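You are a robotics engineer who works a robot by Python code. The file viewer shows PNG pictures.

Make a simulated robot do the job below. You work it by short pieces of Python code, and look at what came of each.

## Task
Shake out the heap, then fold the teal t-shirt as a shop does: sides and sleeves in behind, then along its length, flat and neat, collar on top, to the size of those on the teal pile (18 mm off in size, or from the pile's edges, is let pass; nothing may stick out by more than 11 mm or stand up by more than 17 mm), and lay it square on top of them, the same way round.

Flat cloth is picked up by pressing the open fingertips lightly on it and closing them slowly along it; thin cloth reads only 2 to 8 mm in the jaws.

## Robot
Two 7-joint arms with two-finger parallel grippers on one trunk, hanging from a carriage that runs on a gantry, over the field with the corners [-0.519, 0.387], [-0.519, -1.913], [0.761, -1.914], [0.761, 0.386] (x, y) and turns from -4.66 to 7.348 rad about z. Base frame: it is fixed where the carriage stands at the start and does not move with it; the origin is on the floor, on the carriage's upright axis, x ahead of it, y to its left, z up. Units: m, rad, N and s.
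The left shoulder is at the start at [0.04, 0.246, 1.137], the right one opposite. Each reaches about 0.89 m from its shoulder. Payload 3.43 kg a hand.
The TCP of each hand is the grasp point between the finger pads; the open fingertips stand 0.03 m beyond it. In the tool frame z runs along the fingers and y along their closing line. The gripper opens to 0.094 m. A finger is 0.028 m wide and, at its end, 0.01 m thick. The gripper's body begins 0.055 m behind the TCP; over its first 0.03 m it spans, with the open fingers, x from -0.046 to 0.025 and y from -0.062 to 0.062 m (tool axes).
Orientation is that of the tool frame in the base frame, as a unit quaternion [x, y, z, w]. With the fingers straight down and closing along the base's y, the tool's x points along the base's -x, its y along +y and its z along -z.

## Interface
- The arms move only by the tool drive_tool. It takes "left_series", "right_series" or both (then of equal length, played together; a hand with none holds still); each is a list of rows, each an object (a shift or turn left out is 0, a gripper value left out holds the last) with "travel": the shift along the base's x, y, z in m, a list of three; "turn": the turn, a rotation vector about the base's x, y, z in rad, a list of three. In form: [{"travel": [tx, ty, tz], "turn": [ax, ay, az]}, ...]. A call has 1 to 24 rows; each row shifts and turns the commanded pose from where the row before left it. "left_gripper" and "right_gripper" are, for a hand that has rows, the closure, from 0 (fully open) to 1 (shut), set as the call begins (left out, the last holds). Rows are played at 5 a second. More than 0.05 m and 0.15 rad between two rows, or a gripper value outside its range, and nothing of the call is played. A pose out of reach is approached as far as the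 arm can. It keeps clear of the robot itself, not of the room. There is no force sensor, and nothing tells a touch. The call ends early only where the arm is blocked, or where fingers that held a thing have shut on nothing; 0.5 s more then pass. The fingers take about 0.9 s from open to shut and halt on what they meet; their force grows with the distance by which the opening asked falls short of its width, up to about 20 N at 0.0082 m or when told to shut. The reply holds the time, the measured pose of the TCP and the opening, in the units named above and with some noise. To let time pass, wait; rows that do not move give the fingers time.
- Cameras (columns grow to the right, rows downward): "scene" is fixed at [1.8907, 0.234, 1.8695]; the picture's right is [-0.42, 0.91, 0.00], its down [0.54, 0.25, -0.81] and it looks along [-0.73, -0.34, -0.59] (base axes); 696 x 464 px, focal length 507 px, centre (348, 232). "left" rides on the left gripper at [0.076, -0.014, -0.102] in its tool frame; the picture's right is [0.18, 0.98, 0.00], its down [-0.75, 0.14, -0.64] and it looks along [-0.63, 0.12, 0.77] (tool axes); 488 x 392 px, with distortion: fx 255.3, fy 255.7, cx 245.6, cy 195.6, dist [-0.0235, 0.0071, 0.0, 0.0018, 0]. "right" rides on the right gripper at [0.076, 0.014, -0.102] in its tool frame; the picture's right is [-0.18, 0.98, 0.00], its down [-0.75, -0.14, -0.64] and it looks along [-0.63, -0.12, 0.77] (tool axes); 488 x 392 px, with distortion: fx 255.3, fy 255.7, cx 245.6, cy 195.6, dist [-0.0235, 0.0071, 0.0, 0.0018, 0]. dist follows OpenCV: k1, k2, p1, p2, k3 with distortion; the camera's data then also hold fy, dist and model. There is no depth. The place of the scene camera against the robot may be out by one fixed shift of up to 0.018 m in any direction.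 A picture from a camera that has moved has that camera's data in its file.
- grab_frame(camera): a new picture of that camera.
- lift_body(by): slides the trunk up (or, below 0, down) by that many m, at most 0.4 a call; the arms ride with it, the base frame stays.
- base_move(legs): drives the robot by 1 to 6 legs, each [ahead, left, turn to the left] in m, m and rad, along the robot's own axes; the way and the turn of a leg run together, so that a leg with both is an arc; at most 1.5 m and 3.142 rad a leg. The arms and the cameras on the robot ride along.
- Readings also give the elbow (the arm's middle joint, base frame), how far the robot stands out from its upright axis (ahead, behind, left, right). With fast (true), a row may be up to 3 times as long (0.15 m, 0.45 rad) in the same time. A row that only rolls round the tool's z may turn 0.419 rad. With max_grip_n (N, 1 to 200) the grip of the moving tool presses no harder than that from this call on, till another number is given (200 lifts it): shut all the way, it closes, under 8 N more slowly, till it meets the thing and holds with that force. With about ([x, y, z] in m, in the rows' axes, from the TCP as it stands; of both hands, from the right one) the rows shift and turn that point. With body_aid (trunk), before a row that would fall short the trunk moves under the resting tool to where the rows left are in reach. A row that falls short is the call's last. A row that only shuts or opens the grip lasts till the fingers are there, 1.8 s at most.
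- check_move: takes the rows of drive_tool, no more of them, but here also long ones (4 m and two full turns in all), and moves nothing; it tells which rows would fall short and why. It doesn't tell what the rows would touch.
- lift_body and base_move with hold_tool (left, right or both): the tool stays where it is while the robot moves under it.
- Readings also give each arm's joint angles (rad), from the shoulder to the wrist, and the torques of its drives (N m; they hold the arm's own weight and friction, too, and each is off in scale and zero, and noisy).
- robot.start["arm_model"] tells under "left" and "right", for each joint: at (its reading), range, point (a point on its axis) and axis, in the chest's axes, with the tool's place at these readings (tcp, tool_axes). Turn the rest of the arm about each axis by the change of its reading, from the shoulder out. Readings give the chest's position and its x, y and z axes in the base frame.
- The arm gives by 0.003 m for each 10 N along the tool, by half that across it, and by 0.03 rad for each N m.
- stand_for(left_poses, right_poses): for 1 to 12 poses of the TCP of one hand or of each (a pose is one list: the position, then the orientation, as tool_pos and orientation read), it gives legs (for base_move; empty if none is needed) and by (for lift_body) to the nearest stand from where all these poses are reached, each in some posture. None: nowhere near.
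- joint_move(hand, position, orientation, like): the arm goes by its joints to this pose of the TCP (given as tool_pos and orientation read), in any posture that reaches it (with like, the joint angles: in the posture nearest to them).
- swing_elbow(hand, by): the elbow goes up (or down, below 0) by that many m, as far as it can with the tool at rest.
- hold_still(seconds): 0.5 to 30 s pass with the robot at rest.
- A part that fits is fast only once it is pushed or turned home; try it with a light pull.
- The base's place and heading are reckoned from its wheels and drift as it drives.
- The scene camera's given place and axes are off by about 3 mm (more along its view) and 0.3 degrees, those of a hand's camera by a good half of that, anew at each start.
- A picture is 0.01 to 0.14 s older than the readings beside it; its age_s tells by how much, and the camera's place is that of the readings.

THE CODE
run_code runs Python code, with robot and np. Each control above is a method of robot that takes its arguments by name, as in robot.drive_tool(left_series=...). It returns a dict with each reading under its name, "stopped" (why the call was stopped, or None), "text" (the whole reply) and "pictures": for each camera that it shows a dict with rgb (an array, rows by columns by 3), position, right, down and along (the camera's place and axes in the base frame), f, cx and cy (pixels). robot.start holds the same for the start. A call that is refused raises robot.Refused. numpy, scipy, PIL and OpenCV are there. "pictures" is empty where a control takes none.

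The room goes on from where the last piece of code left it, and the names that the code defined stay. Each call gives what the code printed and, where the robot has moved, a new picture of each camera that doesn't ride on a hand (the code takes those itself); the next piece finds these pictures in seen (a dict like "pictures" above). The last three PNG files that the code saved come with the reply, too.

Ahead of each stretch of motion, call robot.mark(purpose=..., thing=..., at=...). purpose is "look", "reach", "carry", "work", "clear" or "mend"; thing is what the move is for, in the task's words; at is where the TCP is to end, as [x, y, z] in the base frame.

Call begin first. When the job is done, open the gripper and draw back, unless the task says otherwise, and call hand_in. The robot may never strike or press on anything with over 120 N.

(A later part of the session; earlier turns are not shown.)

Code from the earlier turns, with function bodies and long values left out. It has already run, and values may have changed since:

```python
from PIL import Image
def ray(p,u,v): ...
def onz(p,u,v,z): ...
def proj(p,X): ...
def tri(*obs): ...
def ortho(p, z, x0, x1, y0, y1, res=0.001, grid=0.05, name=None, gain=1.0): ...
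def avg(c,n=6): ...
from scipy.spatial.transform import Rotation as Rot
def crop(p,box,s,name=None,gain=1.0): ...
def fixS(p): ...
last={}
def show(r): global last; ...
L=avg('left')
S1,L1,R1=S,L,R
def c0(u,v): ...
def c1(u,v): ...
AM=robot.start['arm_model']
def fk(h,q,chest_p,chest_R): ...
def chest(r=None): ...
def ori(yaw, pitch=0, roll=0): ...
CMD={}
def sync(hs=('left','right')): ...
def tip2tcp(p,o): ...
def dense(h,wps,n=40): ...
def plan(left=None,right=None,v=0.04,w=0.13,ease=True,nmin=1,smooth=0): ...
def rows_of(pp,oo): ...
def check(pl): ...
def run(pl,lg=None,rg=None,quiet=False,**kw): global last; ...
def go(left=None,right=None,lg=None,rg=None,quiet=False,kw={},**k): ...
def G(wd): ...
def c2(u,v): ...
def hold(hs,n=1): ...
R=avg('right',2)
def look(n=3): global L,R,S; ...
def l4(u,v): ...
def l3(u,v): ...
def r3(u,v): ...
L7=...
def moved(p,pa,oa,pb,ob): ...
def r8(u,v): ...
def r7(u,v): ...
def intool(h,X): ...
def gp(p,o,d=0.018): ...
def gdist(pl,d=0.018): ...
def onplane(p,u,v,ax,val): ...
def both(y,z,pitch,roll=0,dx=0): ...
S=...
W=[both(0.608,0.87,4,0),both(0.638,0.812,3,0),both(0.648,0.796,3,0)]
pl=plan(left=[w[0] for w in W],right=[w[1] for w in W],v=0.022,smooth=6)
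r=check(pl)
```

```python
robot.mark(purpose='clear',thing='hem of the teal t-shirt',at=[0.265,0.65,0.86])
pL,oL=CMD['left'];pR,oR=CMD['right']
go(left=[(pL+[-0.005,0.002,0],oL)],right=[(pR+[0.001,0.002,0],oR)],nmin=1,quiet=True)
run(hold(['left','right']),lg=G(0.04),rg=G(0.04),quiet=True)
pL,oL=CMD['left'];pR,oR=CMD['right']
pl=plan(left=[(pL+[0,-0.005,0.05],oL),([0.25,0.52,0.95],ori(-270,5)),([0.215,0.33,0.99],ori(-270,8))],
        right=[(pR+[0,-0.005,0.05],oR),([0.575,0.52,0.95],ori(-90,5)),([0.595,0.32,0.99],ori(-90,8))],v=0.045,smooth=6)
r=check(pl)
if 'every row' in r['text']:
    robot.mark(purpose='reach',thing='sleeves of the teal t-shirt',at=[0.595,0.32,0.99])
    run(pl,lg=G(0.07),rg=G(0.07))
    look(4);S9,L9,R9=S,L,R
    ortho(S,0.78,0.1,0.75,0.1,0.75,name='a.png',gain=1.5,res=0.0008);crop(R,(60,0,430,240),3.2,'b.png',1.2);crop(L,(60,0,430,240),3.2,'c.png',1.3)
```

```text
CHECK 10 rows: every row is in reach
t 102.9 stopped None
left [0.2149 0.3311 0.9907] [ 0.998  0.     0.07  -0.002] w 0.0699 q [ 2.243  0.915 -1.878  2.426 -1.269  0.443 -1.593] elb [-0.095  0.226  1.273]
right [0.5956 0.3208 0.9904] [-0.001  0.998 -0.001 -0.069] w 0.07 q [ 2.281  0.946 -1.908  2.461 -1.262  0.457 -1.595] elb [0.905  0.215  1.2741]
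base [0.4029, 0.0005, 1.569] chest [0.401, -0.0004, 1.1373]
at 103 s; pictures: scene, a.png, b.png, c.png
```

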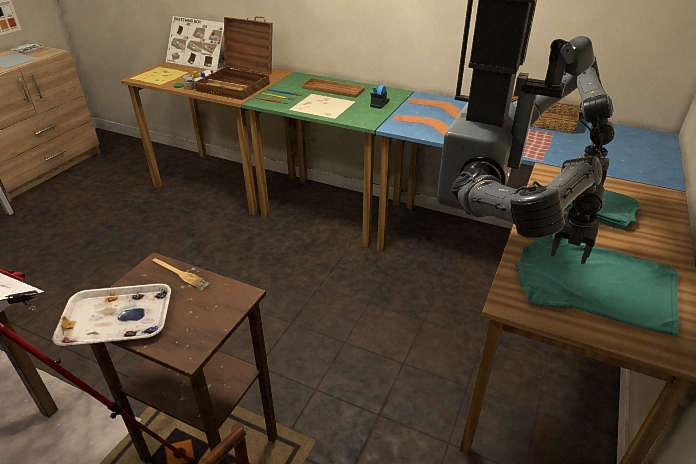

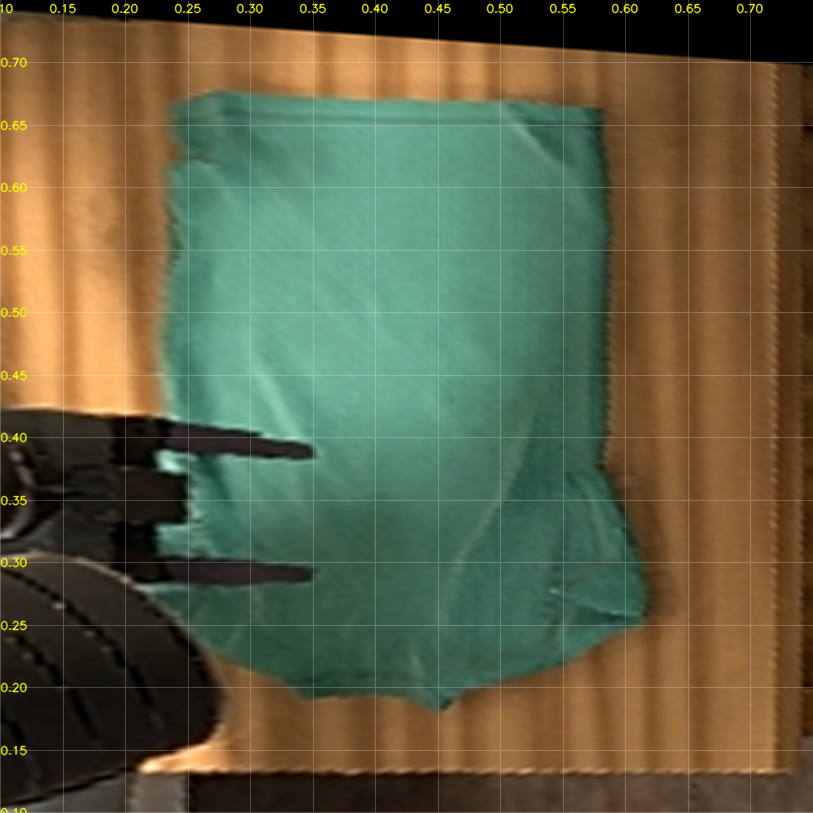

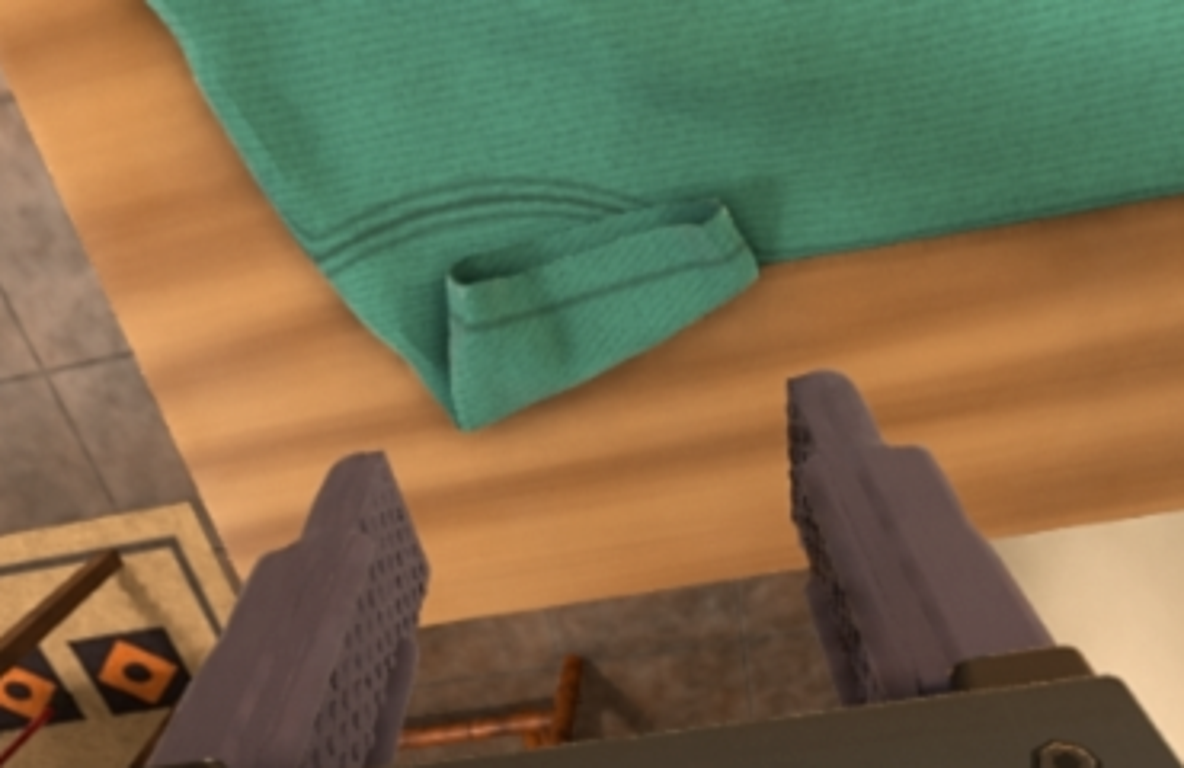

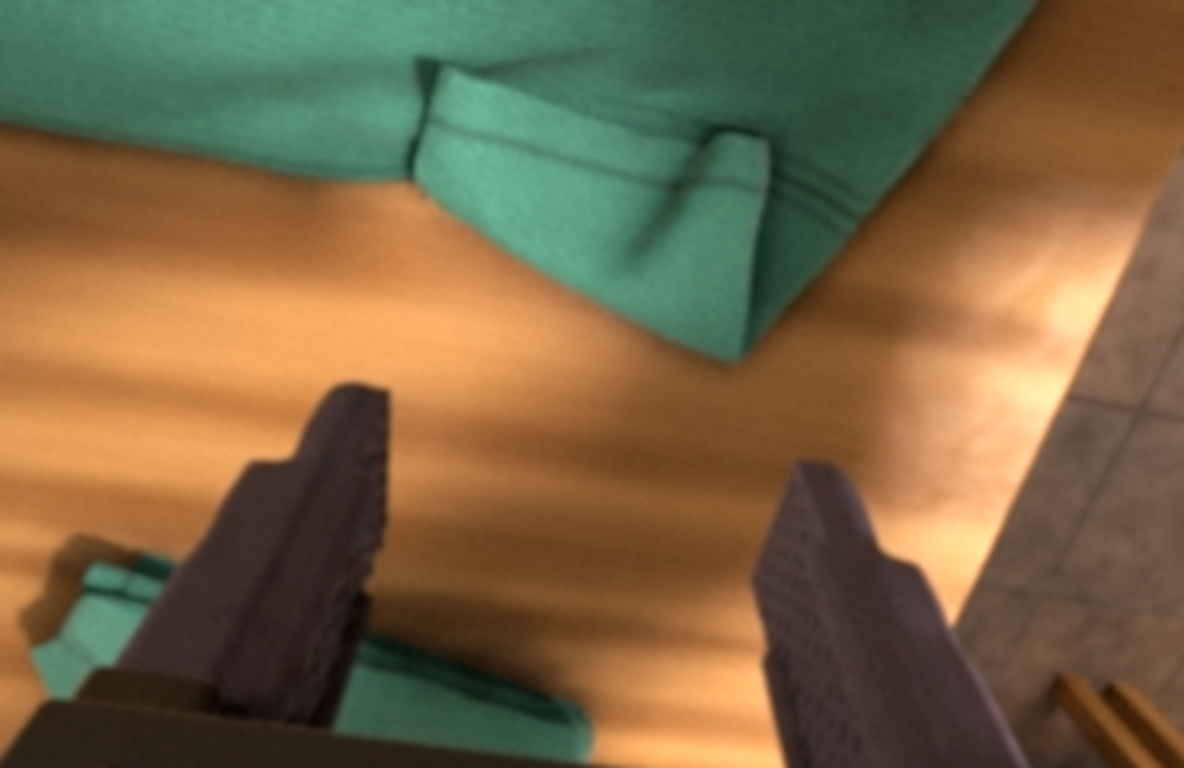

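```python
a=ortho(L9,0.783,0.14,0.36,0.17,0.5,res=0.0004,gain=1.3);b=ortho(R9,0.783,0.45,0.67,0.17,0.5,res=0.0004,gain=1.2)
Image.fromarray(np.hstack([a,b])).save('a.png')
def r9(u,v):return (R9,60+u/3.2-0.34,v/3.2-0.34)
def l9(u,v):return (L9,60+u/3.2-0.34,v/3.2-0.34)
for n,f,pts in(('R',r9,[(465,432),(450,272),(720,203),(758,275),(318,262),(1180,197),(150,2)]),('L',l9,[(738,363),(770,142),(443,68),(412,180),(868,215),(2,122),(1035,2)])):
    for u,v in pts:print(n,(u,v),onz(*f(u,v),0.783),onz(*f(u,v),0.795)[:2])
```

```text
R (465, 432) [0.6295 0.2561 0.783 ] [0.6259 0.2591]
R (450, 272) [0.5703 0.2664 0.783 ] [0.5689 0.269 ]
R (720, 203) [0.5655 0.3652 0.783 ] [0.5643 0.3641]
R (758, 275) [0.5912 0.3763 0.783 ] [0.5891 0.3748]
R (318, 262) [0.5582 0.2196 0.783 ] [0.5572 0.224 ]
R (1180, 197) [0.591  0.5203 0.783 ] [0.5888 0.5133]
R (150, 2) [0.4751 0.1933 0.783 ] [0.4773 0.1986]
L (738, 363) [0.2083 0.2701 0.783 ] [0.2108 0.2729]
L (770, 142) [0.2816 0.2797 0.783 ] [0.2814 0.2821]
L (443, 68) [0.2823 0.3904 0.783 ] [0.2821 0.3887]
L (412, 180) [0.2483 0.3979 0.783 ] [0.2493 0.3959]
L (868, 215) [0.2666 0.2388 0.783 ] [0.2669 0.2428]
L (2, 122) [0.2416 0.5335 0.783 ] [0.2429 0.5264]
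L (1035, 2) [0.3346 0.2081 0.783 ] [0.3324 0.2133]
at 103 s; pictures: a.png
```

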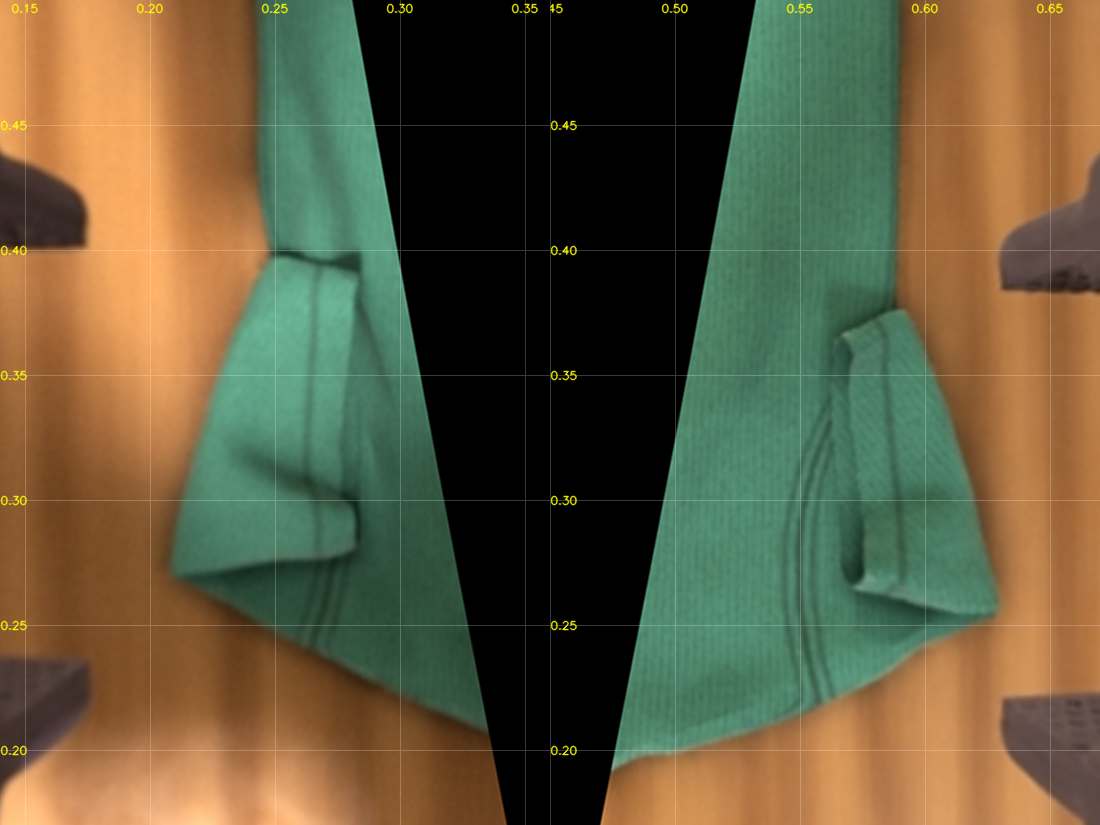

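```python
from scipy.optimize import least_squares
def ik(h,p,o,base,q0,zc=1.1373):
    cp=np.array([base[0],base[1],zc]);cR=Rot.from_euler('z',base[2],degrees=True).as_matrix()
    rg=np.array(AM[h]['range']);q0=np.clip(q0,rg[:,0]+.03,rg[:,1]-.03)
    def f(q):
        pp,Rm,_=fk(h,q,cp,cR);return np.concatenate([(pp-p)*10,(Rot.from_matrix(Rm)*o.inv()).as_rotvec()*2,0.01*(q-q0)])
    s=least_squares(f,q0,bounds=(rg[:,0]+.02,rg[:,1]-.02));return s.x,np.linalg.norm(s.fun[:6]),fk(h,s.x,cp,cR)[2]
def trial(base,h,poses,q0=None):
    q=np.array(last[h+'_joint angles']) if q0 is None else q0
    for p,o in poses:
        q,e,pts=ik(h,np.array(p),o,base,q);print(h,np.array(p),'e%.3f'%e,q.round(2),'elb',pts[3].round(2))
    return q
for base in[(0.62,0.05,115),(0.66,0.06,122)]:
    print(base)
    trial(base,'left',[([0.585,0.28,0.9],ori(-280)),([0.585,0.28,0.81],ori(-280)),([0.51,0.3,0.95],ori(-291)),([0.357,0.314,0.82],ori(-302))])
    trial(base,'right',[([0.6,0.55,0.9],ori(-40)),([0.575,0.645,0.807],ori(0)),([0.51,0.645,0.855],ori(0)),([0.462,0.645,0.82],ori(0))])
# pile outline in its own frame
def mask(im):
    im=im.astype(float);return (im[...,1]-im[...,0])
for nm,p in(('L1',L1),('L7',L7),('S',S1)):
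    im=ortho(p,0.811,-0.2,0.15,0.25,0.6,res=0.0005,grid=0);m=mask(im)>0
    ys,xs=np.nonzero(m);P2=np.stack([-0.2+xs*0.0005,0.6-ys*0.0005],1)
    th=np.radians(-9.5);u=P2@[np.cos(th),np.sin(th)];v=P2@[-np.sin(th),np.cos(th)]
    print(nm,[(round(v0,3),round(u[abs(v-v0)<0.002].min(),4),round(u[abs(v-v0)<0.002].max(),4)) for v0 in(0.32,0.35,0.40,0.45,0.49,0.51) if (abs(v-v0)<0.002).any()])
    print('   ',[(round(u0,3),round(v[abs(u-u0)<0.002].min(),4),round(v[abs(u-u0)<0.002].max(),4)) for u0 in(-0.18,-0.15,-0.1,-0.045,-0.02)])
```

```text
(0.62, 0.05, 115)
left [0.585 0.28  0.9  ] e0.000 [ 2.03 -0.13 -1.75  2.19 -1.12  0.24 -1.43] elb [0.32 0.29 1.28]
left [0.585 0.28  0.81 ] e0.000 [ 1.87 -0.22 -1.96  2.11 -1.04  0.03 -1.47] elb [0.34 0.31 1.22]
left [0.51 0.3  0.95] e0.000 [ 2.15  0.14 -1.76  2.26 -1.11  0.37 -1.79] elb [0.24 0.24 1.32]
left [0.357 0.314 0.82 ] e0.000 [ 1.96  0.44 -2.21  2.23 -1.    0.02 -2.46] elb [0.14 0.2  1.24]
right [0.6  0.55 0.9 ] e0.000 [ 2.07  0.6  -2.15  1.94 -1.17  0.28 -2.31] elb [0.87 0.5  1.26]
right [0.575 0.645 0.807] e0.166 [ 2.    0.31 -2.55  1.56 -0.74  0.38 -2.98] elb [0.77 0.51 1.25]
right [0.51  0.645 0.855] e0.023 [ 2.04  0.15 -2.55  1.42 -0.73  0.58 -2.98] elb [0.73 0.49 1.27]
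right [0.462 0.645 0.82 ] e0.000 [ 1.92  0.02 -2.55  1.22 -0.72  0.63 -2.97] elb [0.68 0.48 1.23]
(0.66, 0.06, 122)
left [0.585 0.28  0.9  ] e0.000 [ 2.03 -0.09 -1.76  2.22 -1.11  0.23 -1.56] elb [0.32 0.25 1.28]
left [0.585 0.28  0.81 ] e0.000 [ 1.87 -0.19 -1.97  2.14 -1.04  0.02 -1.6 ] elb [0.34 0.28 1.22]
left [0.51 0.3  0.95] e0.000 [ 2.15  0.16 -1.78  2.25 -1.11  0.37 -1.95] elb [0.26 0.19 1.32]
left [0.357 0.314 0.82 ] e0.000 [ 1.97  0.41 -2.22  2.14 -0.98  0.06 -2.63] elb [0.17 0.16 1.24]
right [0.6  0.55 0.9 ] e0.000 [ 2.08  0.67 -2.14  2.   -1.19  0.26 -2.19] elb [0.87 0.54 1.26]
right [0.575 0.645 0.807] e0.034 [ 2.01  0.4  -2.55  1.61 -0.77  0.37 -2.98] elb [0.79 0.54 1.25]
right [0.51  0.645 0.855] e0.000 [ 2.03  0.26 -2.49  1.46 -0.83  0.52 -2.96] elb [0.74 0.52 1.26]
right [0.462 0.645 0.82 ] e0.000 [ 1.91  0.13 -2.48  1.27 -0.8   0.56 -2.95] elb [0.69 0.52 1.23]
L1 [(0.32, np.float64(-0.1912), np.float64(-0.0001)), (0.35, np.float64(-0.1899), np.float64(0.0)), (0.4, np.float64(-0.1924), np.float64(0.002)), (0.45, np.float64(-0.1945), np.float64(0.0023)), (0.49, np.float64(-0.141), np.float64(0.003)), (0.51, np.float64(-0.0358), np.float64(0.0034))]
    [(-0.18, np.float64(0.2896), np.float64(0.4827)), (-0.15, np.float64(0.2849), np.float64(0.4876)), (-0.1, np.float64(0.2791), np.float64(0.4969)), (-0.045, np.float64(0.2781), np.float64(0.5063)), (-0.02, np.float64(0.2818), np.float64(0.5115))]
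L7 [(0.32, np.float64(-0.1956), np.float64(-0.0028)), (0.35, np.float64(-0.1942), np.float64(-0.002)), (0.4, np.float64(-0.198), np.float64(-0.0001)), (0.45, np.float64(-0.2003), np.float64(0.0032)), (0.49, np.float64(-0.2011), np.float64(0.0057)), (0.51, np.float64(-0.1981), np.float64(0.0042))]
    [(-0.18, np.float64(0.3002), np.float64(0.5248)), (-0.15, np.float64(0.294), np.float64(0.5385)), (-0.1, np.float64(0.291), np.float64(0.5291)), (-0.045, np.float64(0.2901), np.float64(0.5381)), (-0.02, np.float64(0.2907), np.float64(0.5237))]
S [(0.32, np.float64(-0.2042), np.float64(0.0304)), (0.35, np.float64(-0.2001), np.float64(0.032)), (0.4, np.float64(-0.2031), np.float64(0.0332)), (0.45, np.float64(-0.206), np.float64(0.0407)), (0.49, np.float64(-0.204), np.float64(0.044)), (0.51, np.float64(-0.2002), np.float64(0.0432))]
    [(-0.18, np.float64(0.3011), np.float64(0.5232)), (-0.15, np.float64(0.3036), np.float64(0.5358)), (-0.1, np.float64(0.2949), np.float64(0.5327)), (-0.045, np.float64(0.2933), np.float64(0.5405)), (-0.02, np.float64(0.2932), np.float64(0.5302))]
at 103 s; pictures: none, as the robot has not moved
```

```python
def leg_to(x,y,hd):
    x0,y0,h0=last['robot x, y, heading'];th=np.radians(hd)-h0
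    d=Rot.from_euler('z',-h0).apply([x-x0,y-y0,0])[:2]
    if abs(th)<1e-3:return [float(d[0]),float(d[1]),0.0]
    M=np.array([[np.sin(th),-(1-np.cos(th))],[1-np.cos(th),np.sin(th)]])/th
    a=np.linalg.solve(M,d);return [float(a[0]),float(a[1]),float(th)]
robot.mark(purpose='reach',thing='right sleeve and hem corner of the teal t-shirt',at=[0.585,0.28,0.88])
r=robot.base_move(legs=[leg_to(0.60,0.04,112)]);show(r);sync()
pl=plan(left=[([0.50,0.28,0.95],ori(-270,3)),([0.583,0.278,0.875],ori(-279))],right=[([0.61,0.56,0.95],ori(-130,7)),([0.578,0.625,0.875],ori(-180,8))],v=0.045,w=0.14,smooth=6)
r=check(pl)
if 'every row' in r['text']:
    run(pl,lg=G(0.034),rg=G(0.034))
    look(4);S10,L10,R10=S,L,R
    crop(L,(60,0,430,240),3.2,'a.png',1.3);crop(R,(60,0,430,240),3.2,'b.png',1.2)
    a=ortho(L,0.783,0.42,0.68,0.15,0.45,res=0.0004,gain=1.3);b=ortho(R,0.78,0.42,0.68,0.42,0.72,res=0.0004,gain=1.2)
    Image.fromarray(np.hstack([a[:750,:650],b[:750,:650]])).save('c.png')
```

```text
t 104.8 stopped None
left [0.3011 0.2768 0.9903] [ 0.979  0.19   0.068 -0.015] w 0.0699 q [ 2.241  0.915 -1.878  2.426 -1.269  0.443 -1.593] elb [0.052 0.064 1.273]
right [0.6576 0.4092 0.9903] [-0.19   0.979 -0.015 -0.067] w 0.07 q [ 2.279  0.944 -1.908  2.459 -1.26   0.459 -1.595] elb [0.984 0.426 1.274]
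base [0.5965, 0.0365, 1.951] chest [0.5972, 0.0385, 1.1373]
CHECK 15 rows: every row is in reach
t 108.2 stopped None
left [0.5837 0.2777 0.8749] [ 0.997 -0.078  0.     0.   ] w 0.0338 q [ 2.002 -0.178 -1.817  2.133 -1.075  0.194 -1.372] elb [0.325 0.297 1.268]
right [0.5785 0.6252 0.8751] [ 0.705  0.706  0.049 -0.049] w 0.034 q [ 1.861  0.543 -2.004  1.625 -1.26   0.093 -0.124] elb [0.84  0.498 1.212]
base [0.597, 0.0366, 1.951] chest [0.5975, 0.0385, 1.1374]
at 108 s; pictures: scene, a.png, b.png, c.png
```

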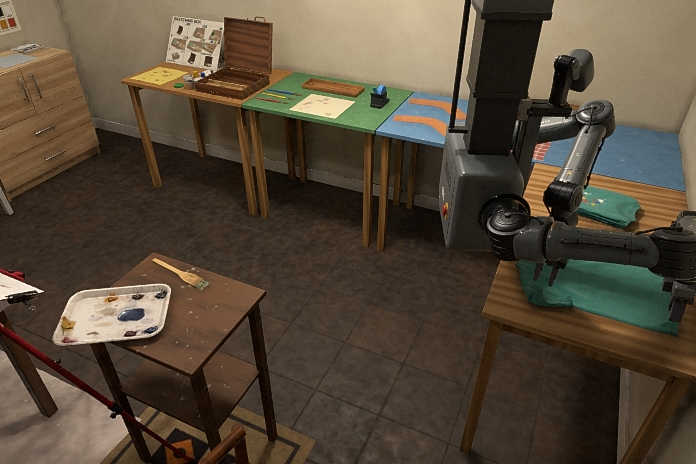

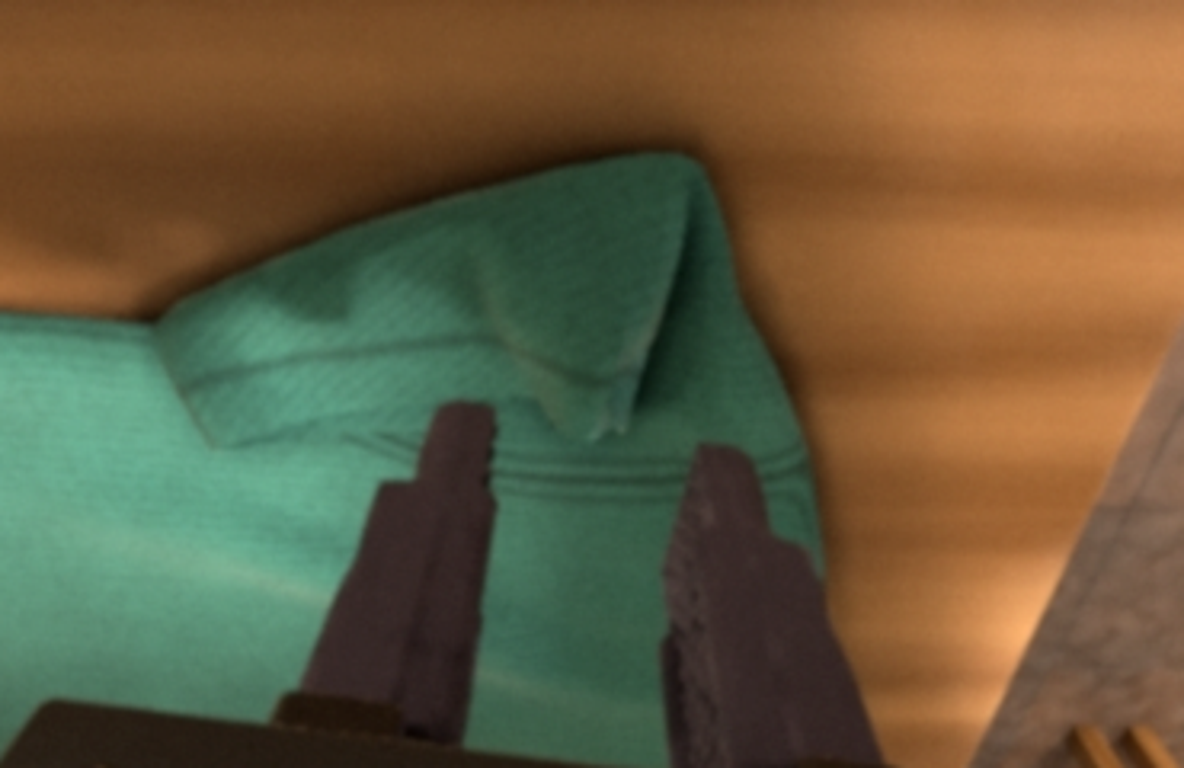

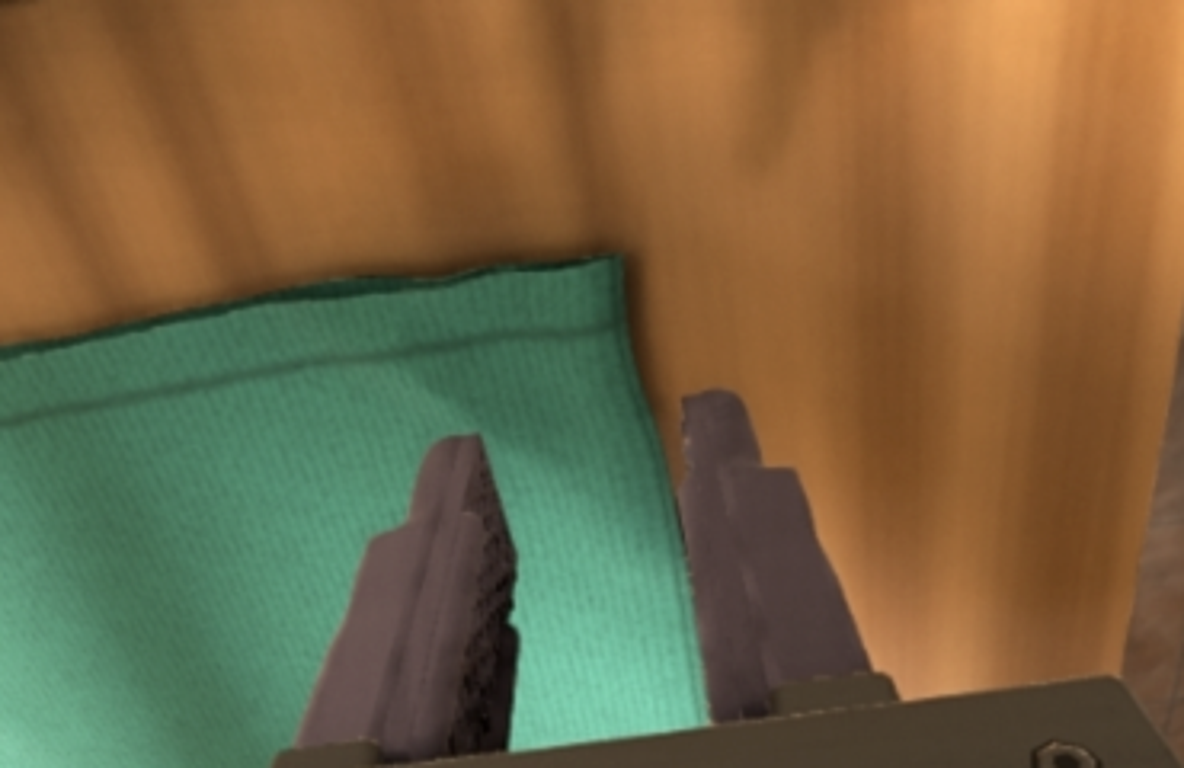

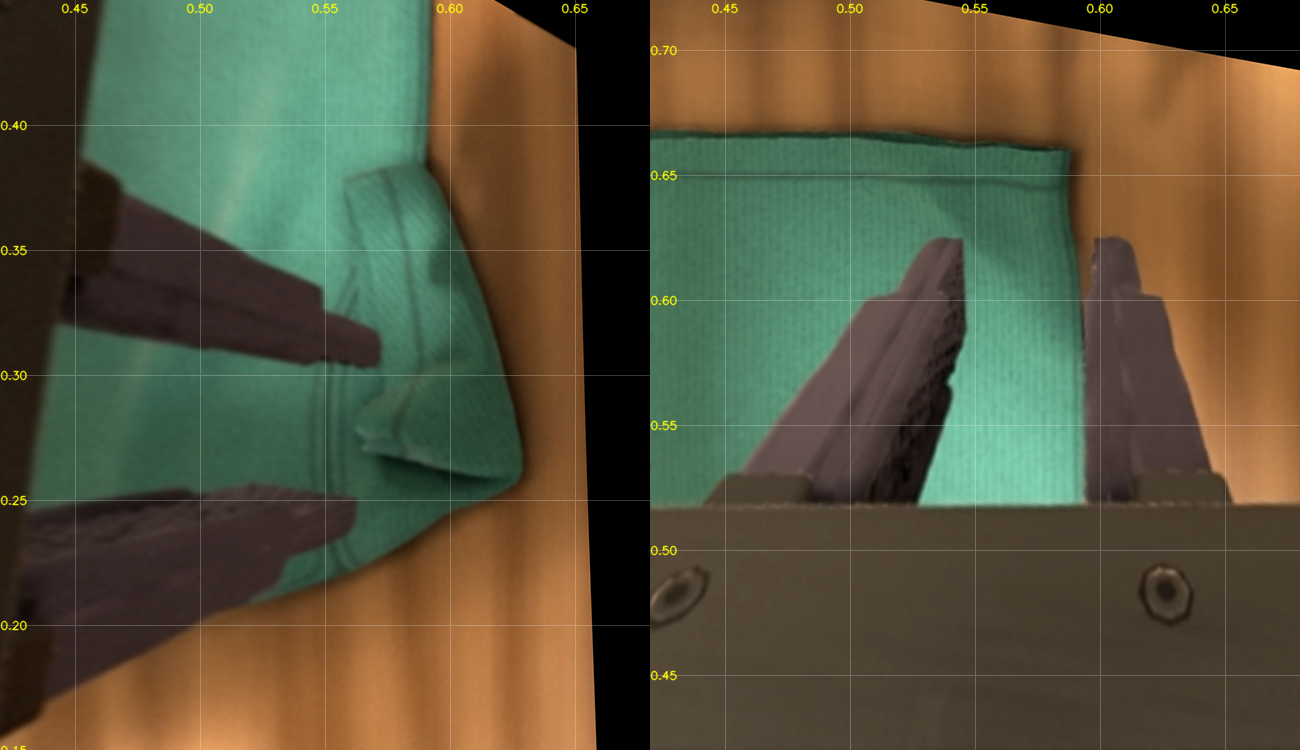

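```python
def l10(u,v):return (L10,60+u/3.2-0.34,v/3.2-0.34)
def r10(u,v):return (R10,60+u/3.2-0.34,v/3.2-0.34)
print('cuff top',tri(r9(466,285),l10(592,441)),tri(r9(449,272),l10(625,430)))
print('stitch top',tri(r9(468,328),l10(598,380)))
print('stitch valley',tri(r9(560,306),l10(490,340)))
print('cuff low',tri(r9(720,203),l10(217,445)),tri(r9(738,250),l10(185,388)))
print('tip',tri(r9(465,432),l10(695,160)))
print('seam',tri(r9(316,258),l10(805,457)))
for h,f,uvs in(('right',r10,[(684,398),(735,392),(478,435),(440,440)]),('left',l10,[(493,405),(445,405),(700,445),(745,450)])):
    for uv in uvs:
        o,d=ray(*f(*uv));o2=intool(h,o);d2=intool(h,o+d)-o2
        print(h,uv,o2+d2*(0.03-o2[2])/d2[2], o2+d2*(0.025-o2[2])/d2[2])
```

```text
cuff top (array([0.5731, 0.2771, 0.8056]), [0.0015, 0.0015]) (array([0.5695, 0.2692, 0.792 ]), [0.0012, 0.0012])
stitch top (array([0.5873, 0.2752, 0.8055]), [0.0027, 0.0027])
stitch valley (array([0.5887, 0.3035, 0.7847]), [0.0002, 0.0002])
cuff low (array([0.5654, 0.3661, 0.799 ]), [0.0028, 0.0028]) (array([0.5804, 0.37  , 0.7997]), [0.0022, 0.0022])
tip (array([0.6282, 0.2583, 0.7881]), [0.0009, 0.0009])
seam (array([0.5571, 0.2196, 0.7796]), [0.0014, 0.0014])
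right (684, 398) [0.0157 0.018  0.03  ] [0.018  0.0178 0.025 ]
right (735, 392) [0.0152 0.0266 0.03  ] [0.0175 0.0261 0.025 ]
right (478, 435) [ 0.0155 -0.0183  0.03  ] [ 0.0178 -0.0171  0.025 ]
right (440, 440) [ 0.0158 -0.0252  0.03  ] [ 0.0181 -0.0237  0.025 ]
left (493, 405) [ 0.0133 -0.0208  0.03  ] [ 0.0157 -0.0206  0.025 ]
left (445, 405) [ 0.0118 -0.0289  0.03  ] [ 0.0142 -0.0284  0.025 ]
left (700, 445) [0.0126 0.0161 0.03  ] [0.015  0.0149 0.025 ]
left (745, 450) [0.0131 0.0242 0.03  ] [0.0155 0.0227 0.025 ]
at 108 s; pictures: none, as the robot has not moved
```

```python
oR=ori(-180,5);oL=ori(-279)
def Fz(h,r,r0):
    # vertical force on the tool, from the change of the torques
    q=np.array(r[h+'_joint angles']);cp,cR=chest(r);p0=fk(h,q,cp,cR)[0]
    J=np.array([(fk(h,q+1e-4*np.eye(7)[i],cp,cR)[0]-p0)/1e-4 for i in range(7)]).T
    dt=np.array(r[h+'_joint torques'])-np.array(r0[h+'_joint torques'])
    return -np.linalg.lstsq(J.T,dt,rcond=None)[0]
robot.mark(purpose='reach',thing='right cuff and hem corner of the teal t-shirt',at=[0.576,0.628,0.808])
r0=go(left=[([0.586,0.280,0.8165],oL)],right=[(tip2tcp([0.576,0.631,0.7825],oR),oR)],lg=G(0.04),v=0.018)
print(CMD['right'][0],r0['right_joint torques'])
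for dz in(0.003,0.0025):
    r=go(right=[(CMD['right'][0]-[0,0,dz],oR)],quiet=True)
    print(CMD['right'][0],np.array(r['right_tool_pos'])-CMD['right'][0],r['right_joint torques'],Fz('right',r,r0))
    if r['right_tool_pos'][2]-CMD['right'][0][2]>0.002:break
look(2)
crop(L,(140,100,350,240),5,'a.png',1.3);crop(R,(140,100,350,240),5,'b.png',1.2)
```

```text
t 109.6 stopped None
left [0.5864 0.2795 0.817 ] [ 0.997 -0.078  0.     0.001] w 0.0398 q [ 1.899 -0.244 -1.946  2.072 -1.025  0.075 -1.403] elb [0.342 0.311 1.229]
right [0.5767 0.6289 0.8133] [ 0.707  0.706  0.03  -0.029] w 0.0338 q [ 1.756  0.501 -2.058  1.522 -1.169  0.098 -0.169] elb [0.825 0.505 1.179]
base [0.597, 0.0366, 1.951] chest [0.5975, 0.0386, 1.1364]
[0.576  0.6284 0.8124] [19.44, -1.45, 6.59, -1.31, 0.15, -0.04, -0.07]
  err right [0.0001 0.0008 0.0035] 0.002
[0.576  0.6284 0.8094] [0.0001 0.0008 0.0035] [16.13, -0.87, 5.26, -1.28, 0.61, -0.31, -0.04] [ 0.7413 -1.9321  7.2467]
at 110 s; pictures: scene, a.png, b.png
```

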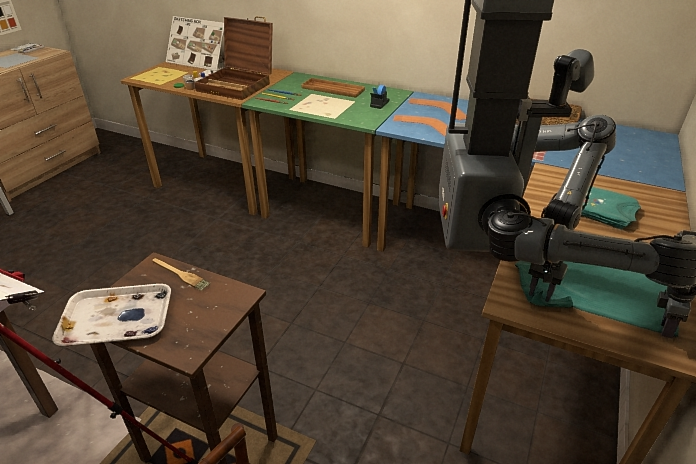

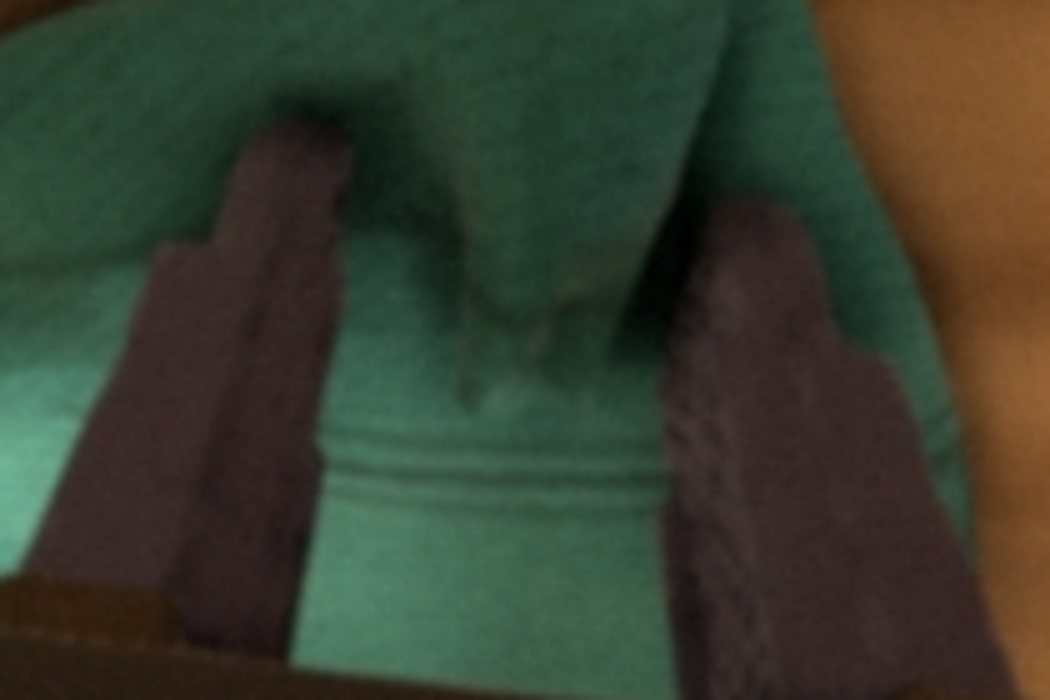

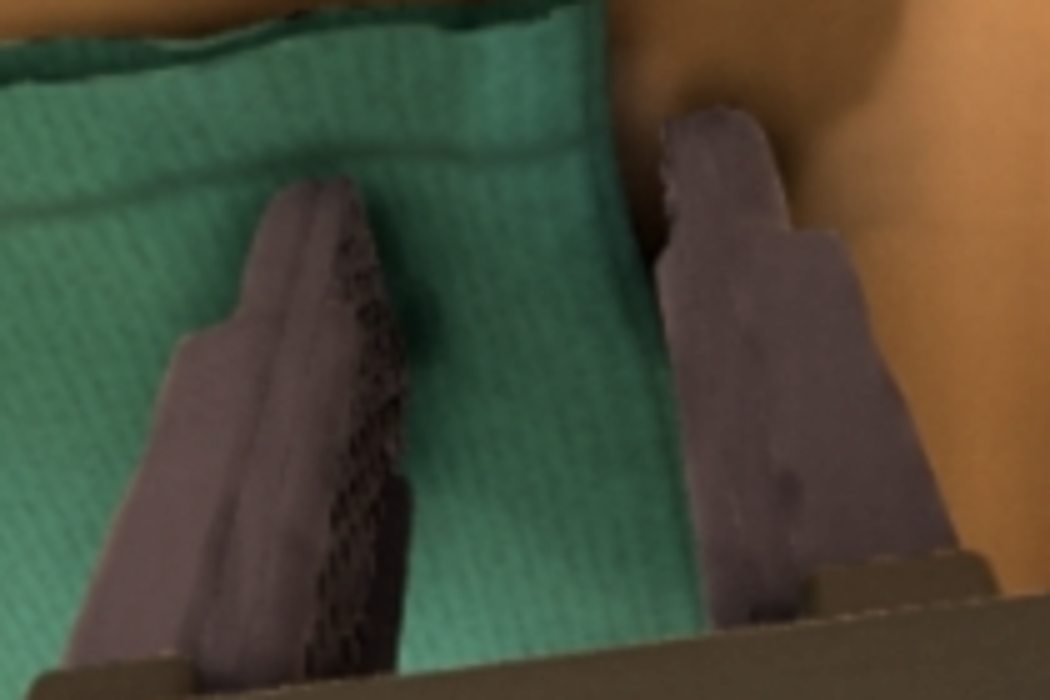

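```python
robot.mark(purpose='work',thing='teal t-shirt: pinch right cuff and hem corner',at=[0.566,0.628,0.812])
pR=CMD['right'][0];pL=CMD['left'][0]
offs=np.array([[0,0,0],[-0.002,0,0.002],[-0.007,0,0.002],[-0.010,0,0.002],[-0.010,0,0.002],[-0.010,0,0.002],[-0.010,0,0.002]])
pl={'right':(pR+offs,Rot.concatenate([oR]*7)),'left':(pL+0*offs,Rot.concatenate([oL]*7))}
run(pl,lg=1.0,rg=1.0)
look(2)
crop(L,(100,60,390,240),4,'a.png',1.3);crop(R,(100,60,390,240),4,'b.png',1.2)
```

```text
t 111.4 stopped None
left [0.5866 0.2801 0.8171] [ 0.997 -0.077  0.    -0.002] w 0.0031 q [ 1.899 -0.246 -1.944  2.072 -1.025  0.07  -1.401] elb [0.342 0.311 1.229]
right [0.566  0.6285 0.8131] [ 0.706  0.707  0.028 -0.03 ] w 0.0036 q [ 1.749  0.476 -2.049  1.499 -1.169  0.105 -0.164] elb [0.816 0.505 1.178]
base [0.597, 0.0366, 1.951] chest [0.5974, 0.0388, 1.1363]
at 111 s; pictures: scene, a.png, b.png
```

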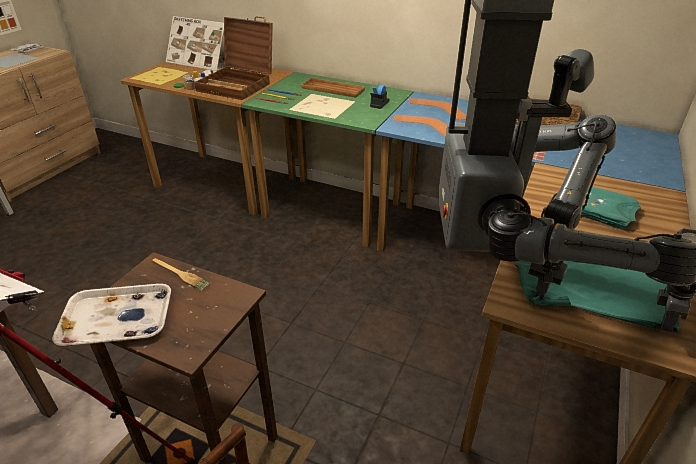

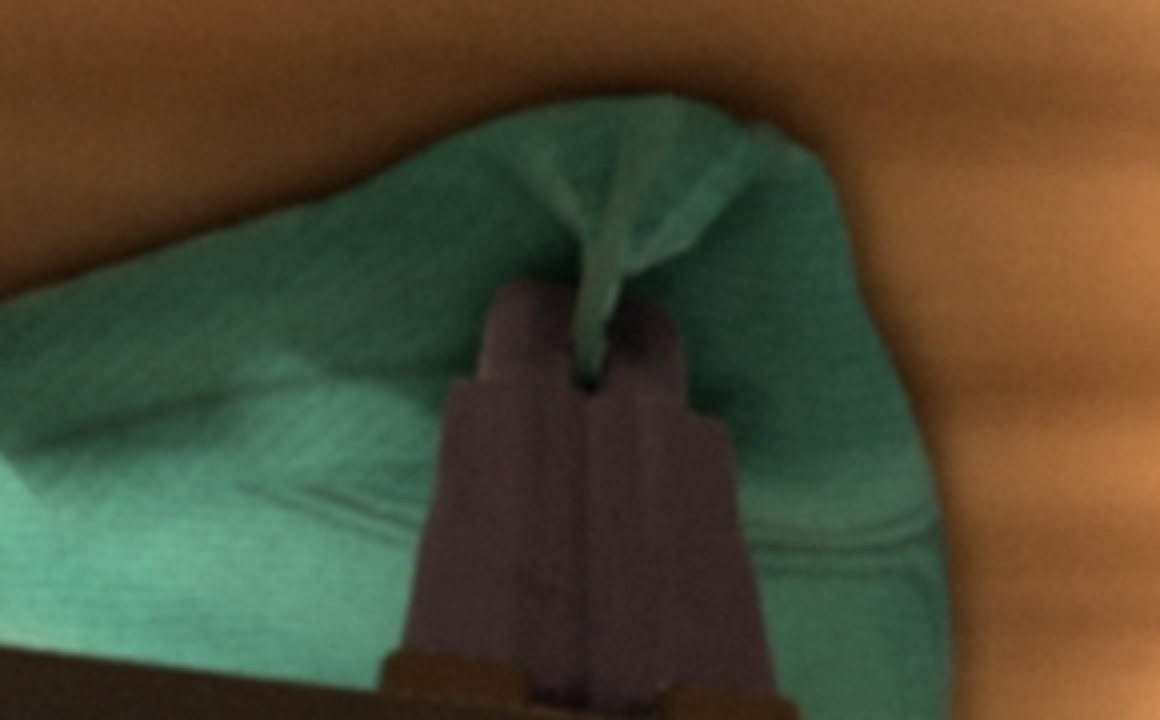

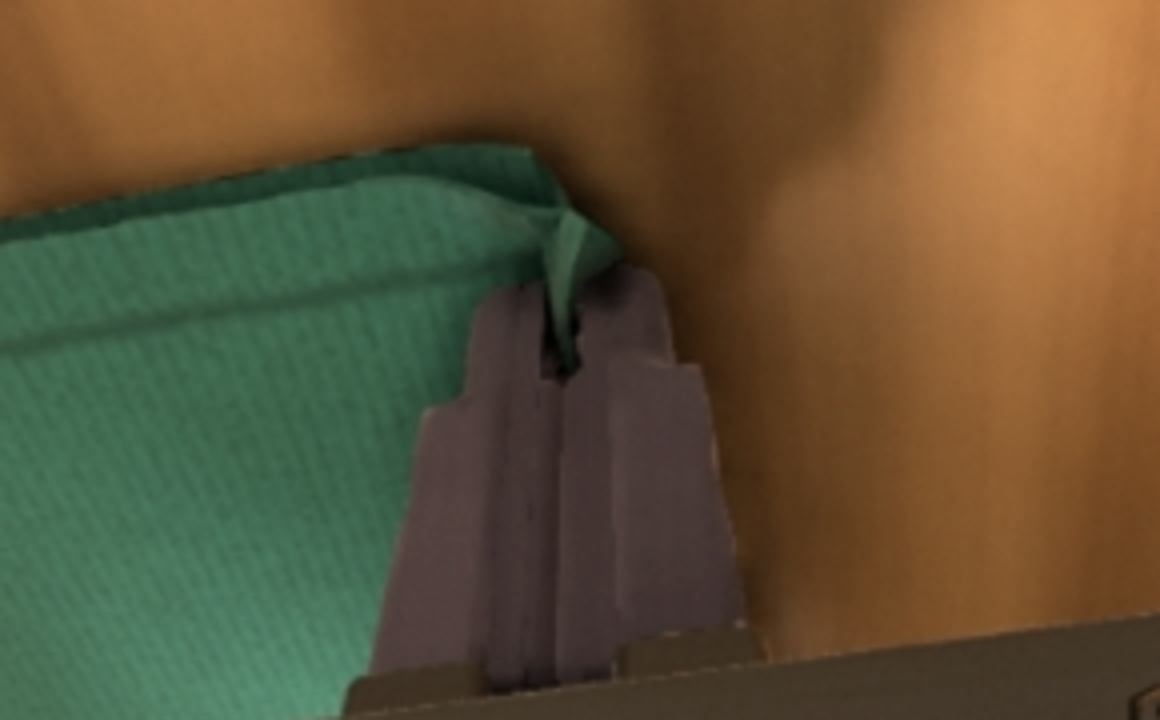

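```python
def T(p,o): return (tip2tcp(p,o),o)
pl=plan(left=[T([0.596,0.285,0.858],ori(-283)),T([0.556,0.292,0.908],ori(-288)),T([0.509,0.296,0.920],ori(-291))],
        right=[T([0.560,0.631,0.797],oR),T([0.536,0.632,0.818],oR),T([0.512,0.632,0.826],oR)],v=0.02,smooth=8)
r=check(pl)
if 'every row' in r['text']:
    robot.mark(purpose='work',thing='teal t-shirt: fold right side and sleeve in',at=[0.35,0.30,0.82])
    run(pl)
    look(3)
    crop(L,(0,0,488,250),2.5,'a.png',1.3);crop(R,(0,0,488,250),2.5,'b.png',1.2);crop(S,(500,200,696,350),5,'c.png',1.6)
```

```text
CHECK 11 rows: every row is in reach
t 114.0 stopped None
left [0.5093 0.2952 0.9502] [ 0.983 -0.183  0.     0.   ] w 0.0031 q [ 2.149  0.115 -1.756  2.246 -1.112  0.375 -1.726] elb [0.239 0.248 1.318]
right [0.512  0.6293 0.8559] [ 0.706  0.707  0.029 -0.029] w 0.0036 q [ 1.789  0.335 -2.     1.375 -1.246  0.188 -0.147] elb [0.768 0.5   1.196]
base [0.597, 0.0366, 1.951] chest [0.5975, 0.0384, 1.1372]
at 114 s; pictures: scene, a.png, b.png, c.png
```

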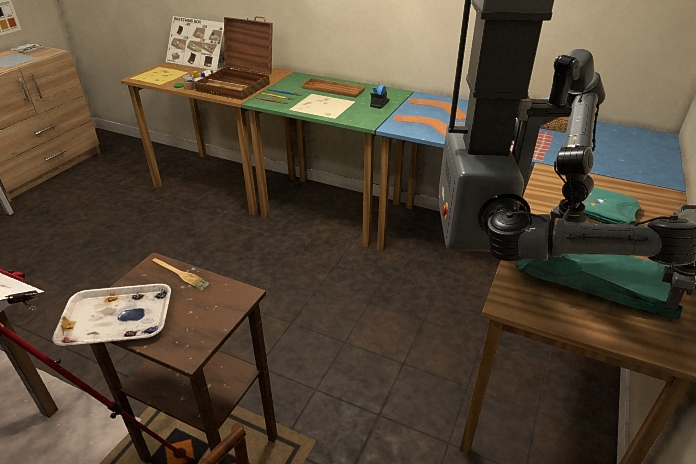

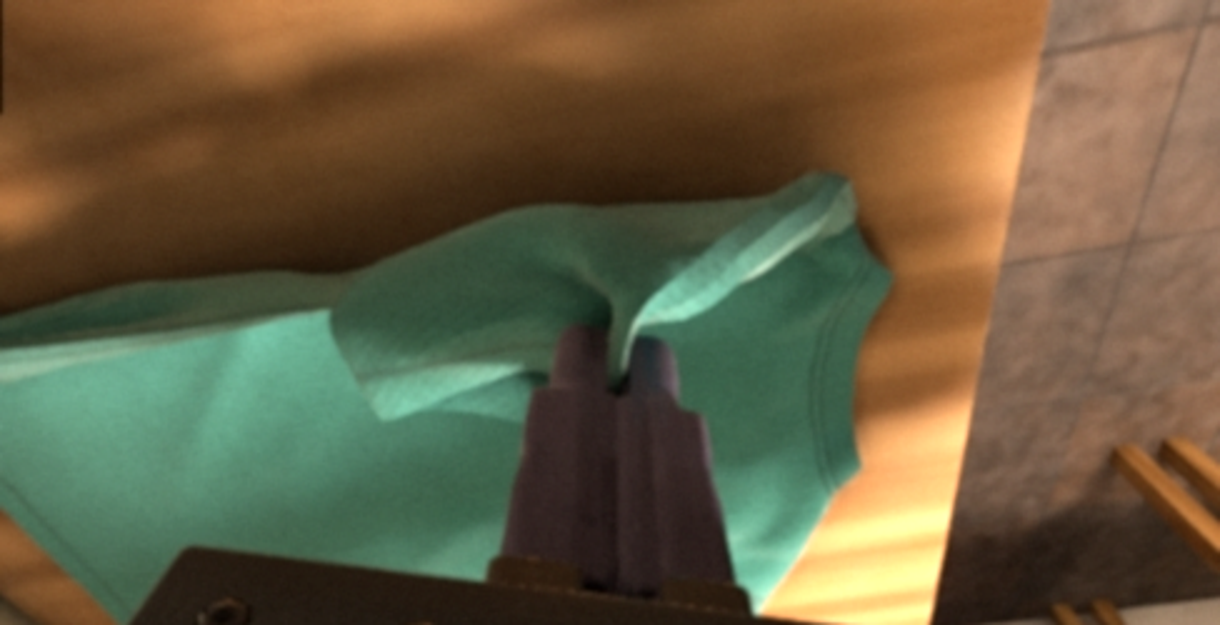

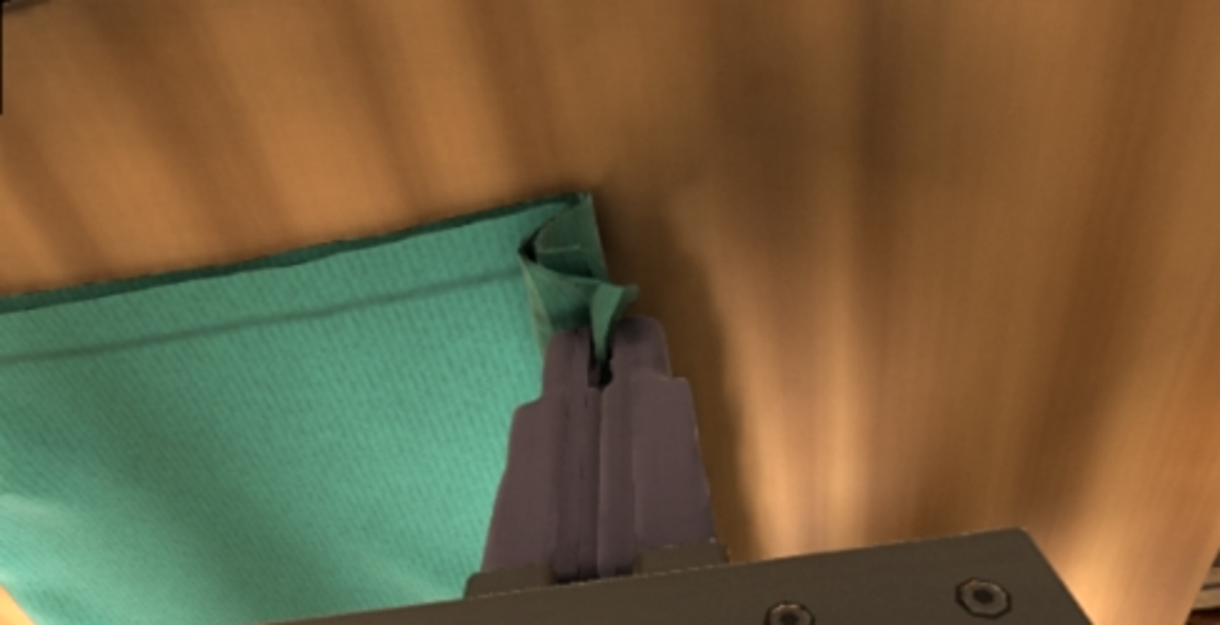

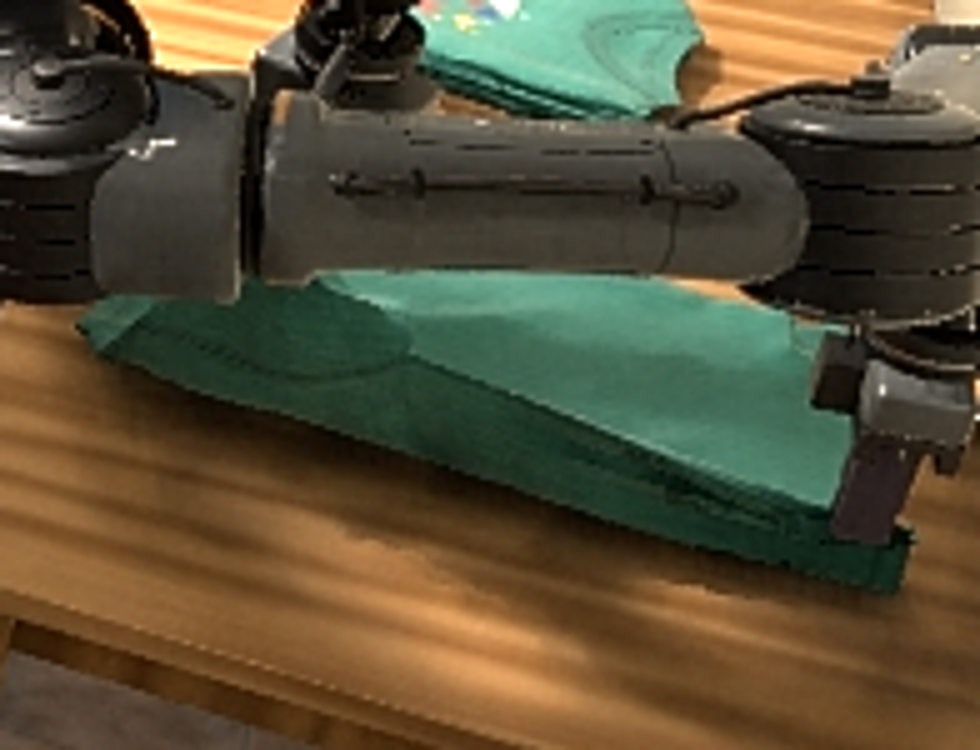

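```python
L11,R11=L,R
a=ortho(L,0.783,0.28,0.58,0.15,0.7,res=0.0006,gain=1.3);b=ortho(R,0.783,0.28,0.58,0.15,0.7,res=0.0006,gain=1.2);c=ortho(S,0.783,0.28,0.58,0.15,0.7,res=0.0006,gain=1.8)
Image.fromarray(np.hstack([a,b,c])).save('a.png')
```

```text
at 114 s; pictures: a.png
```

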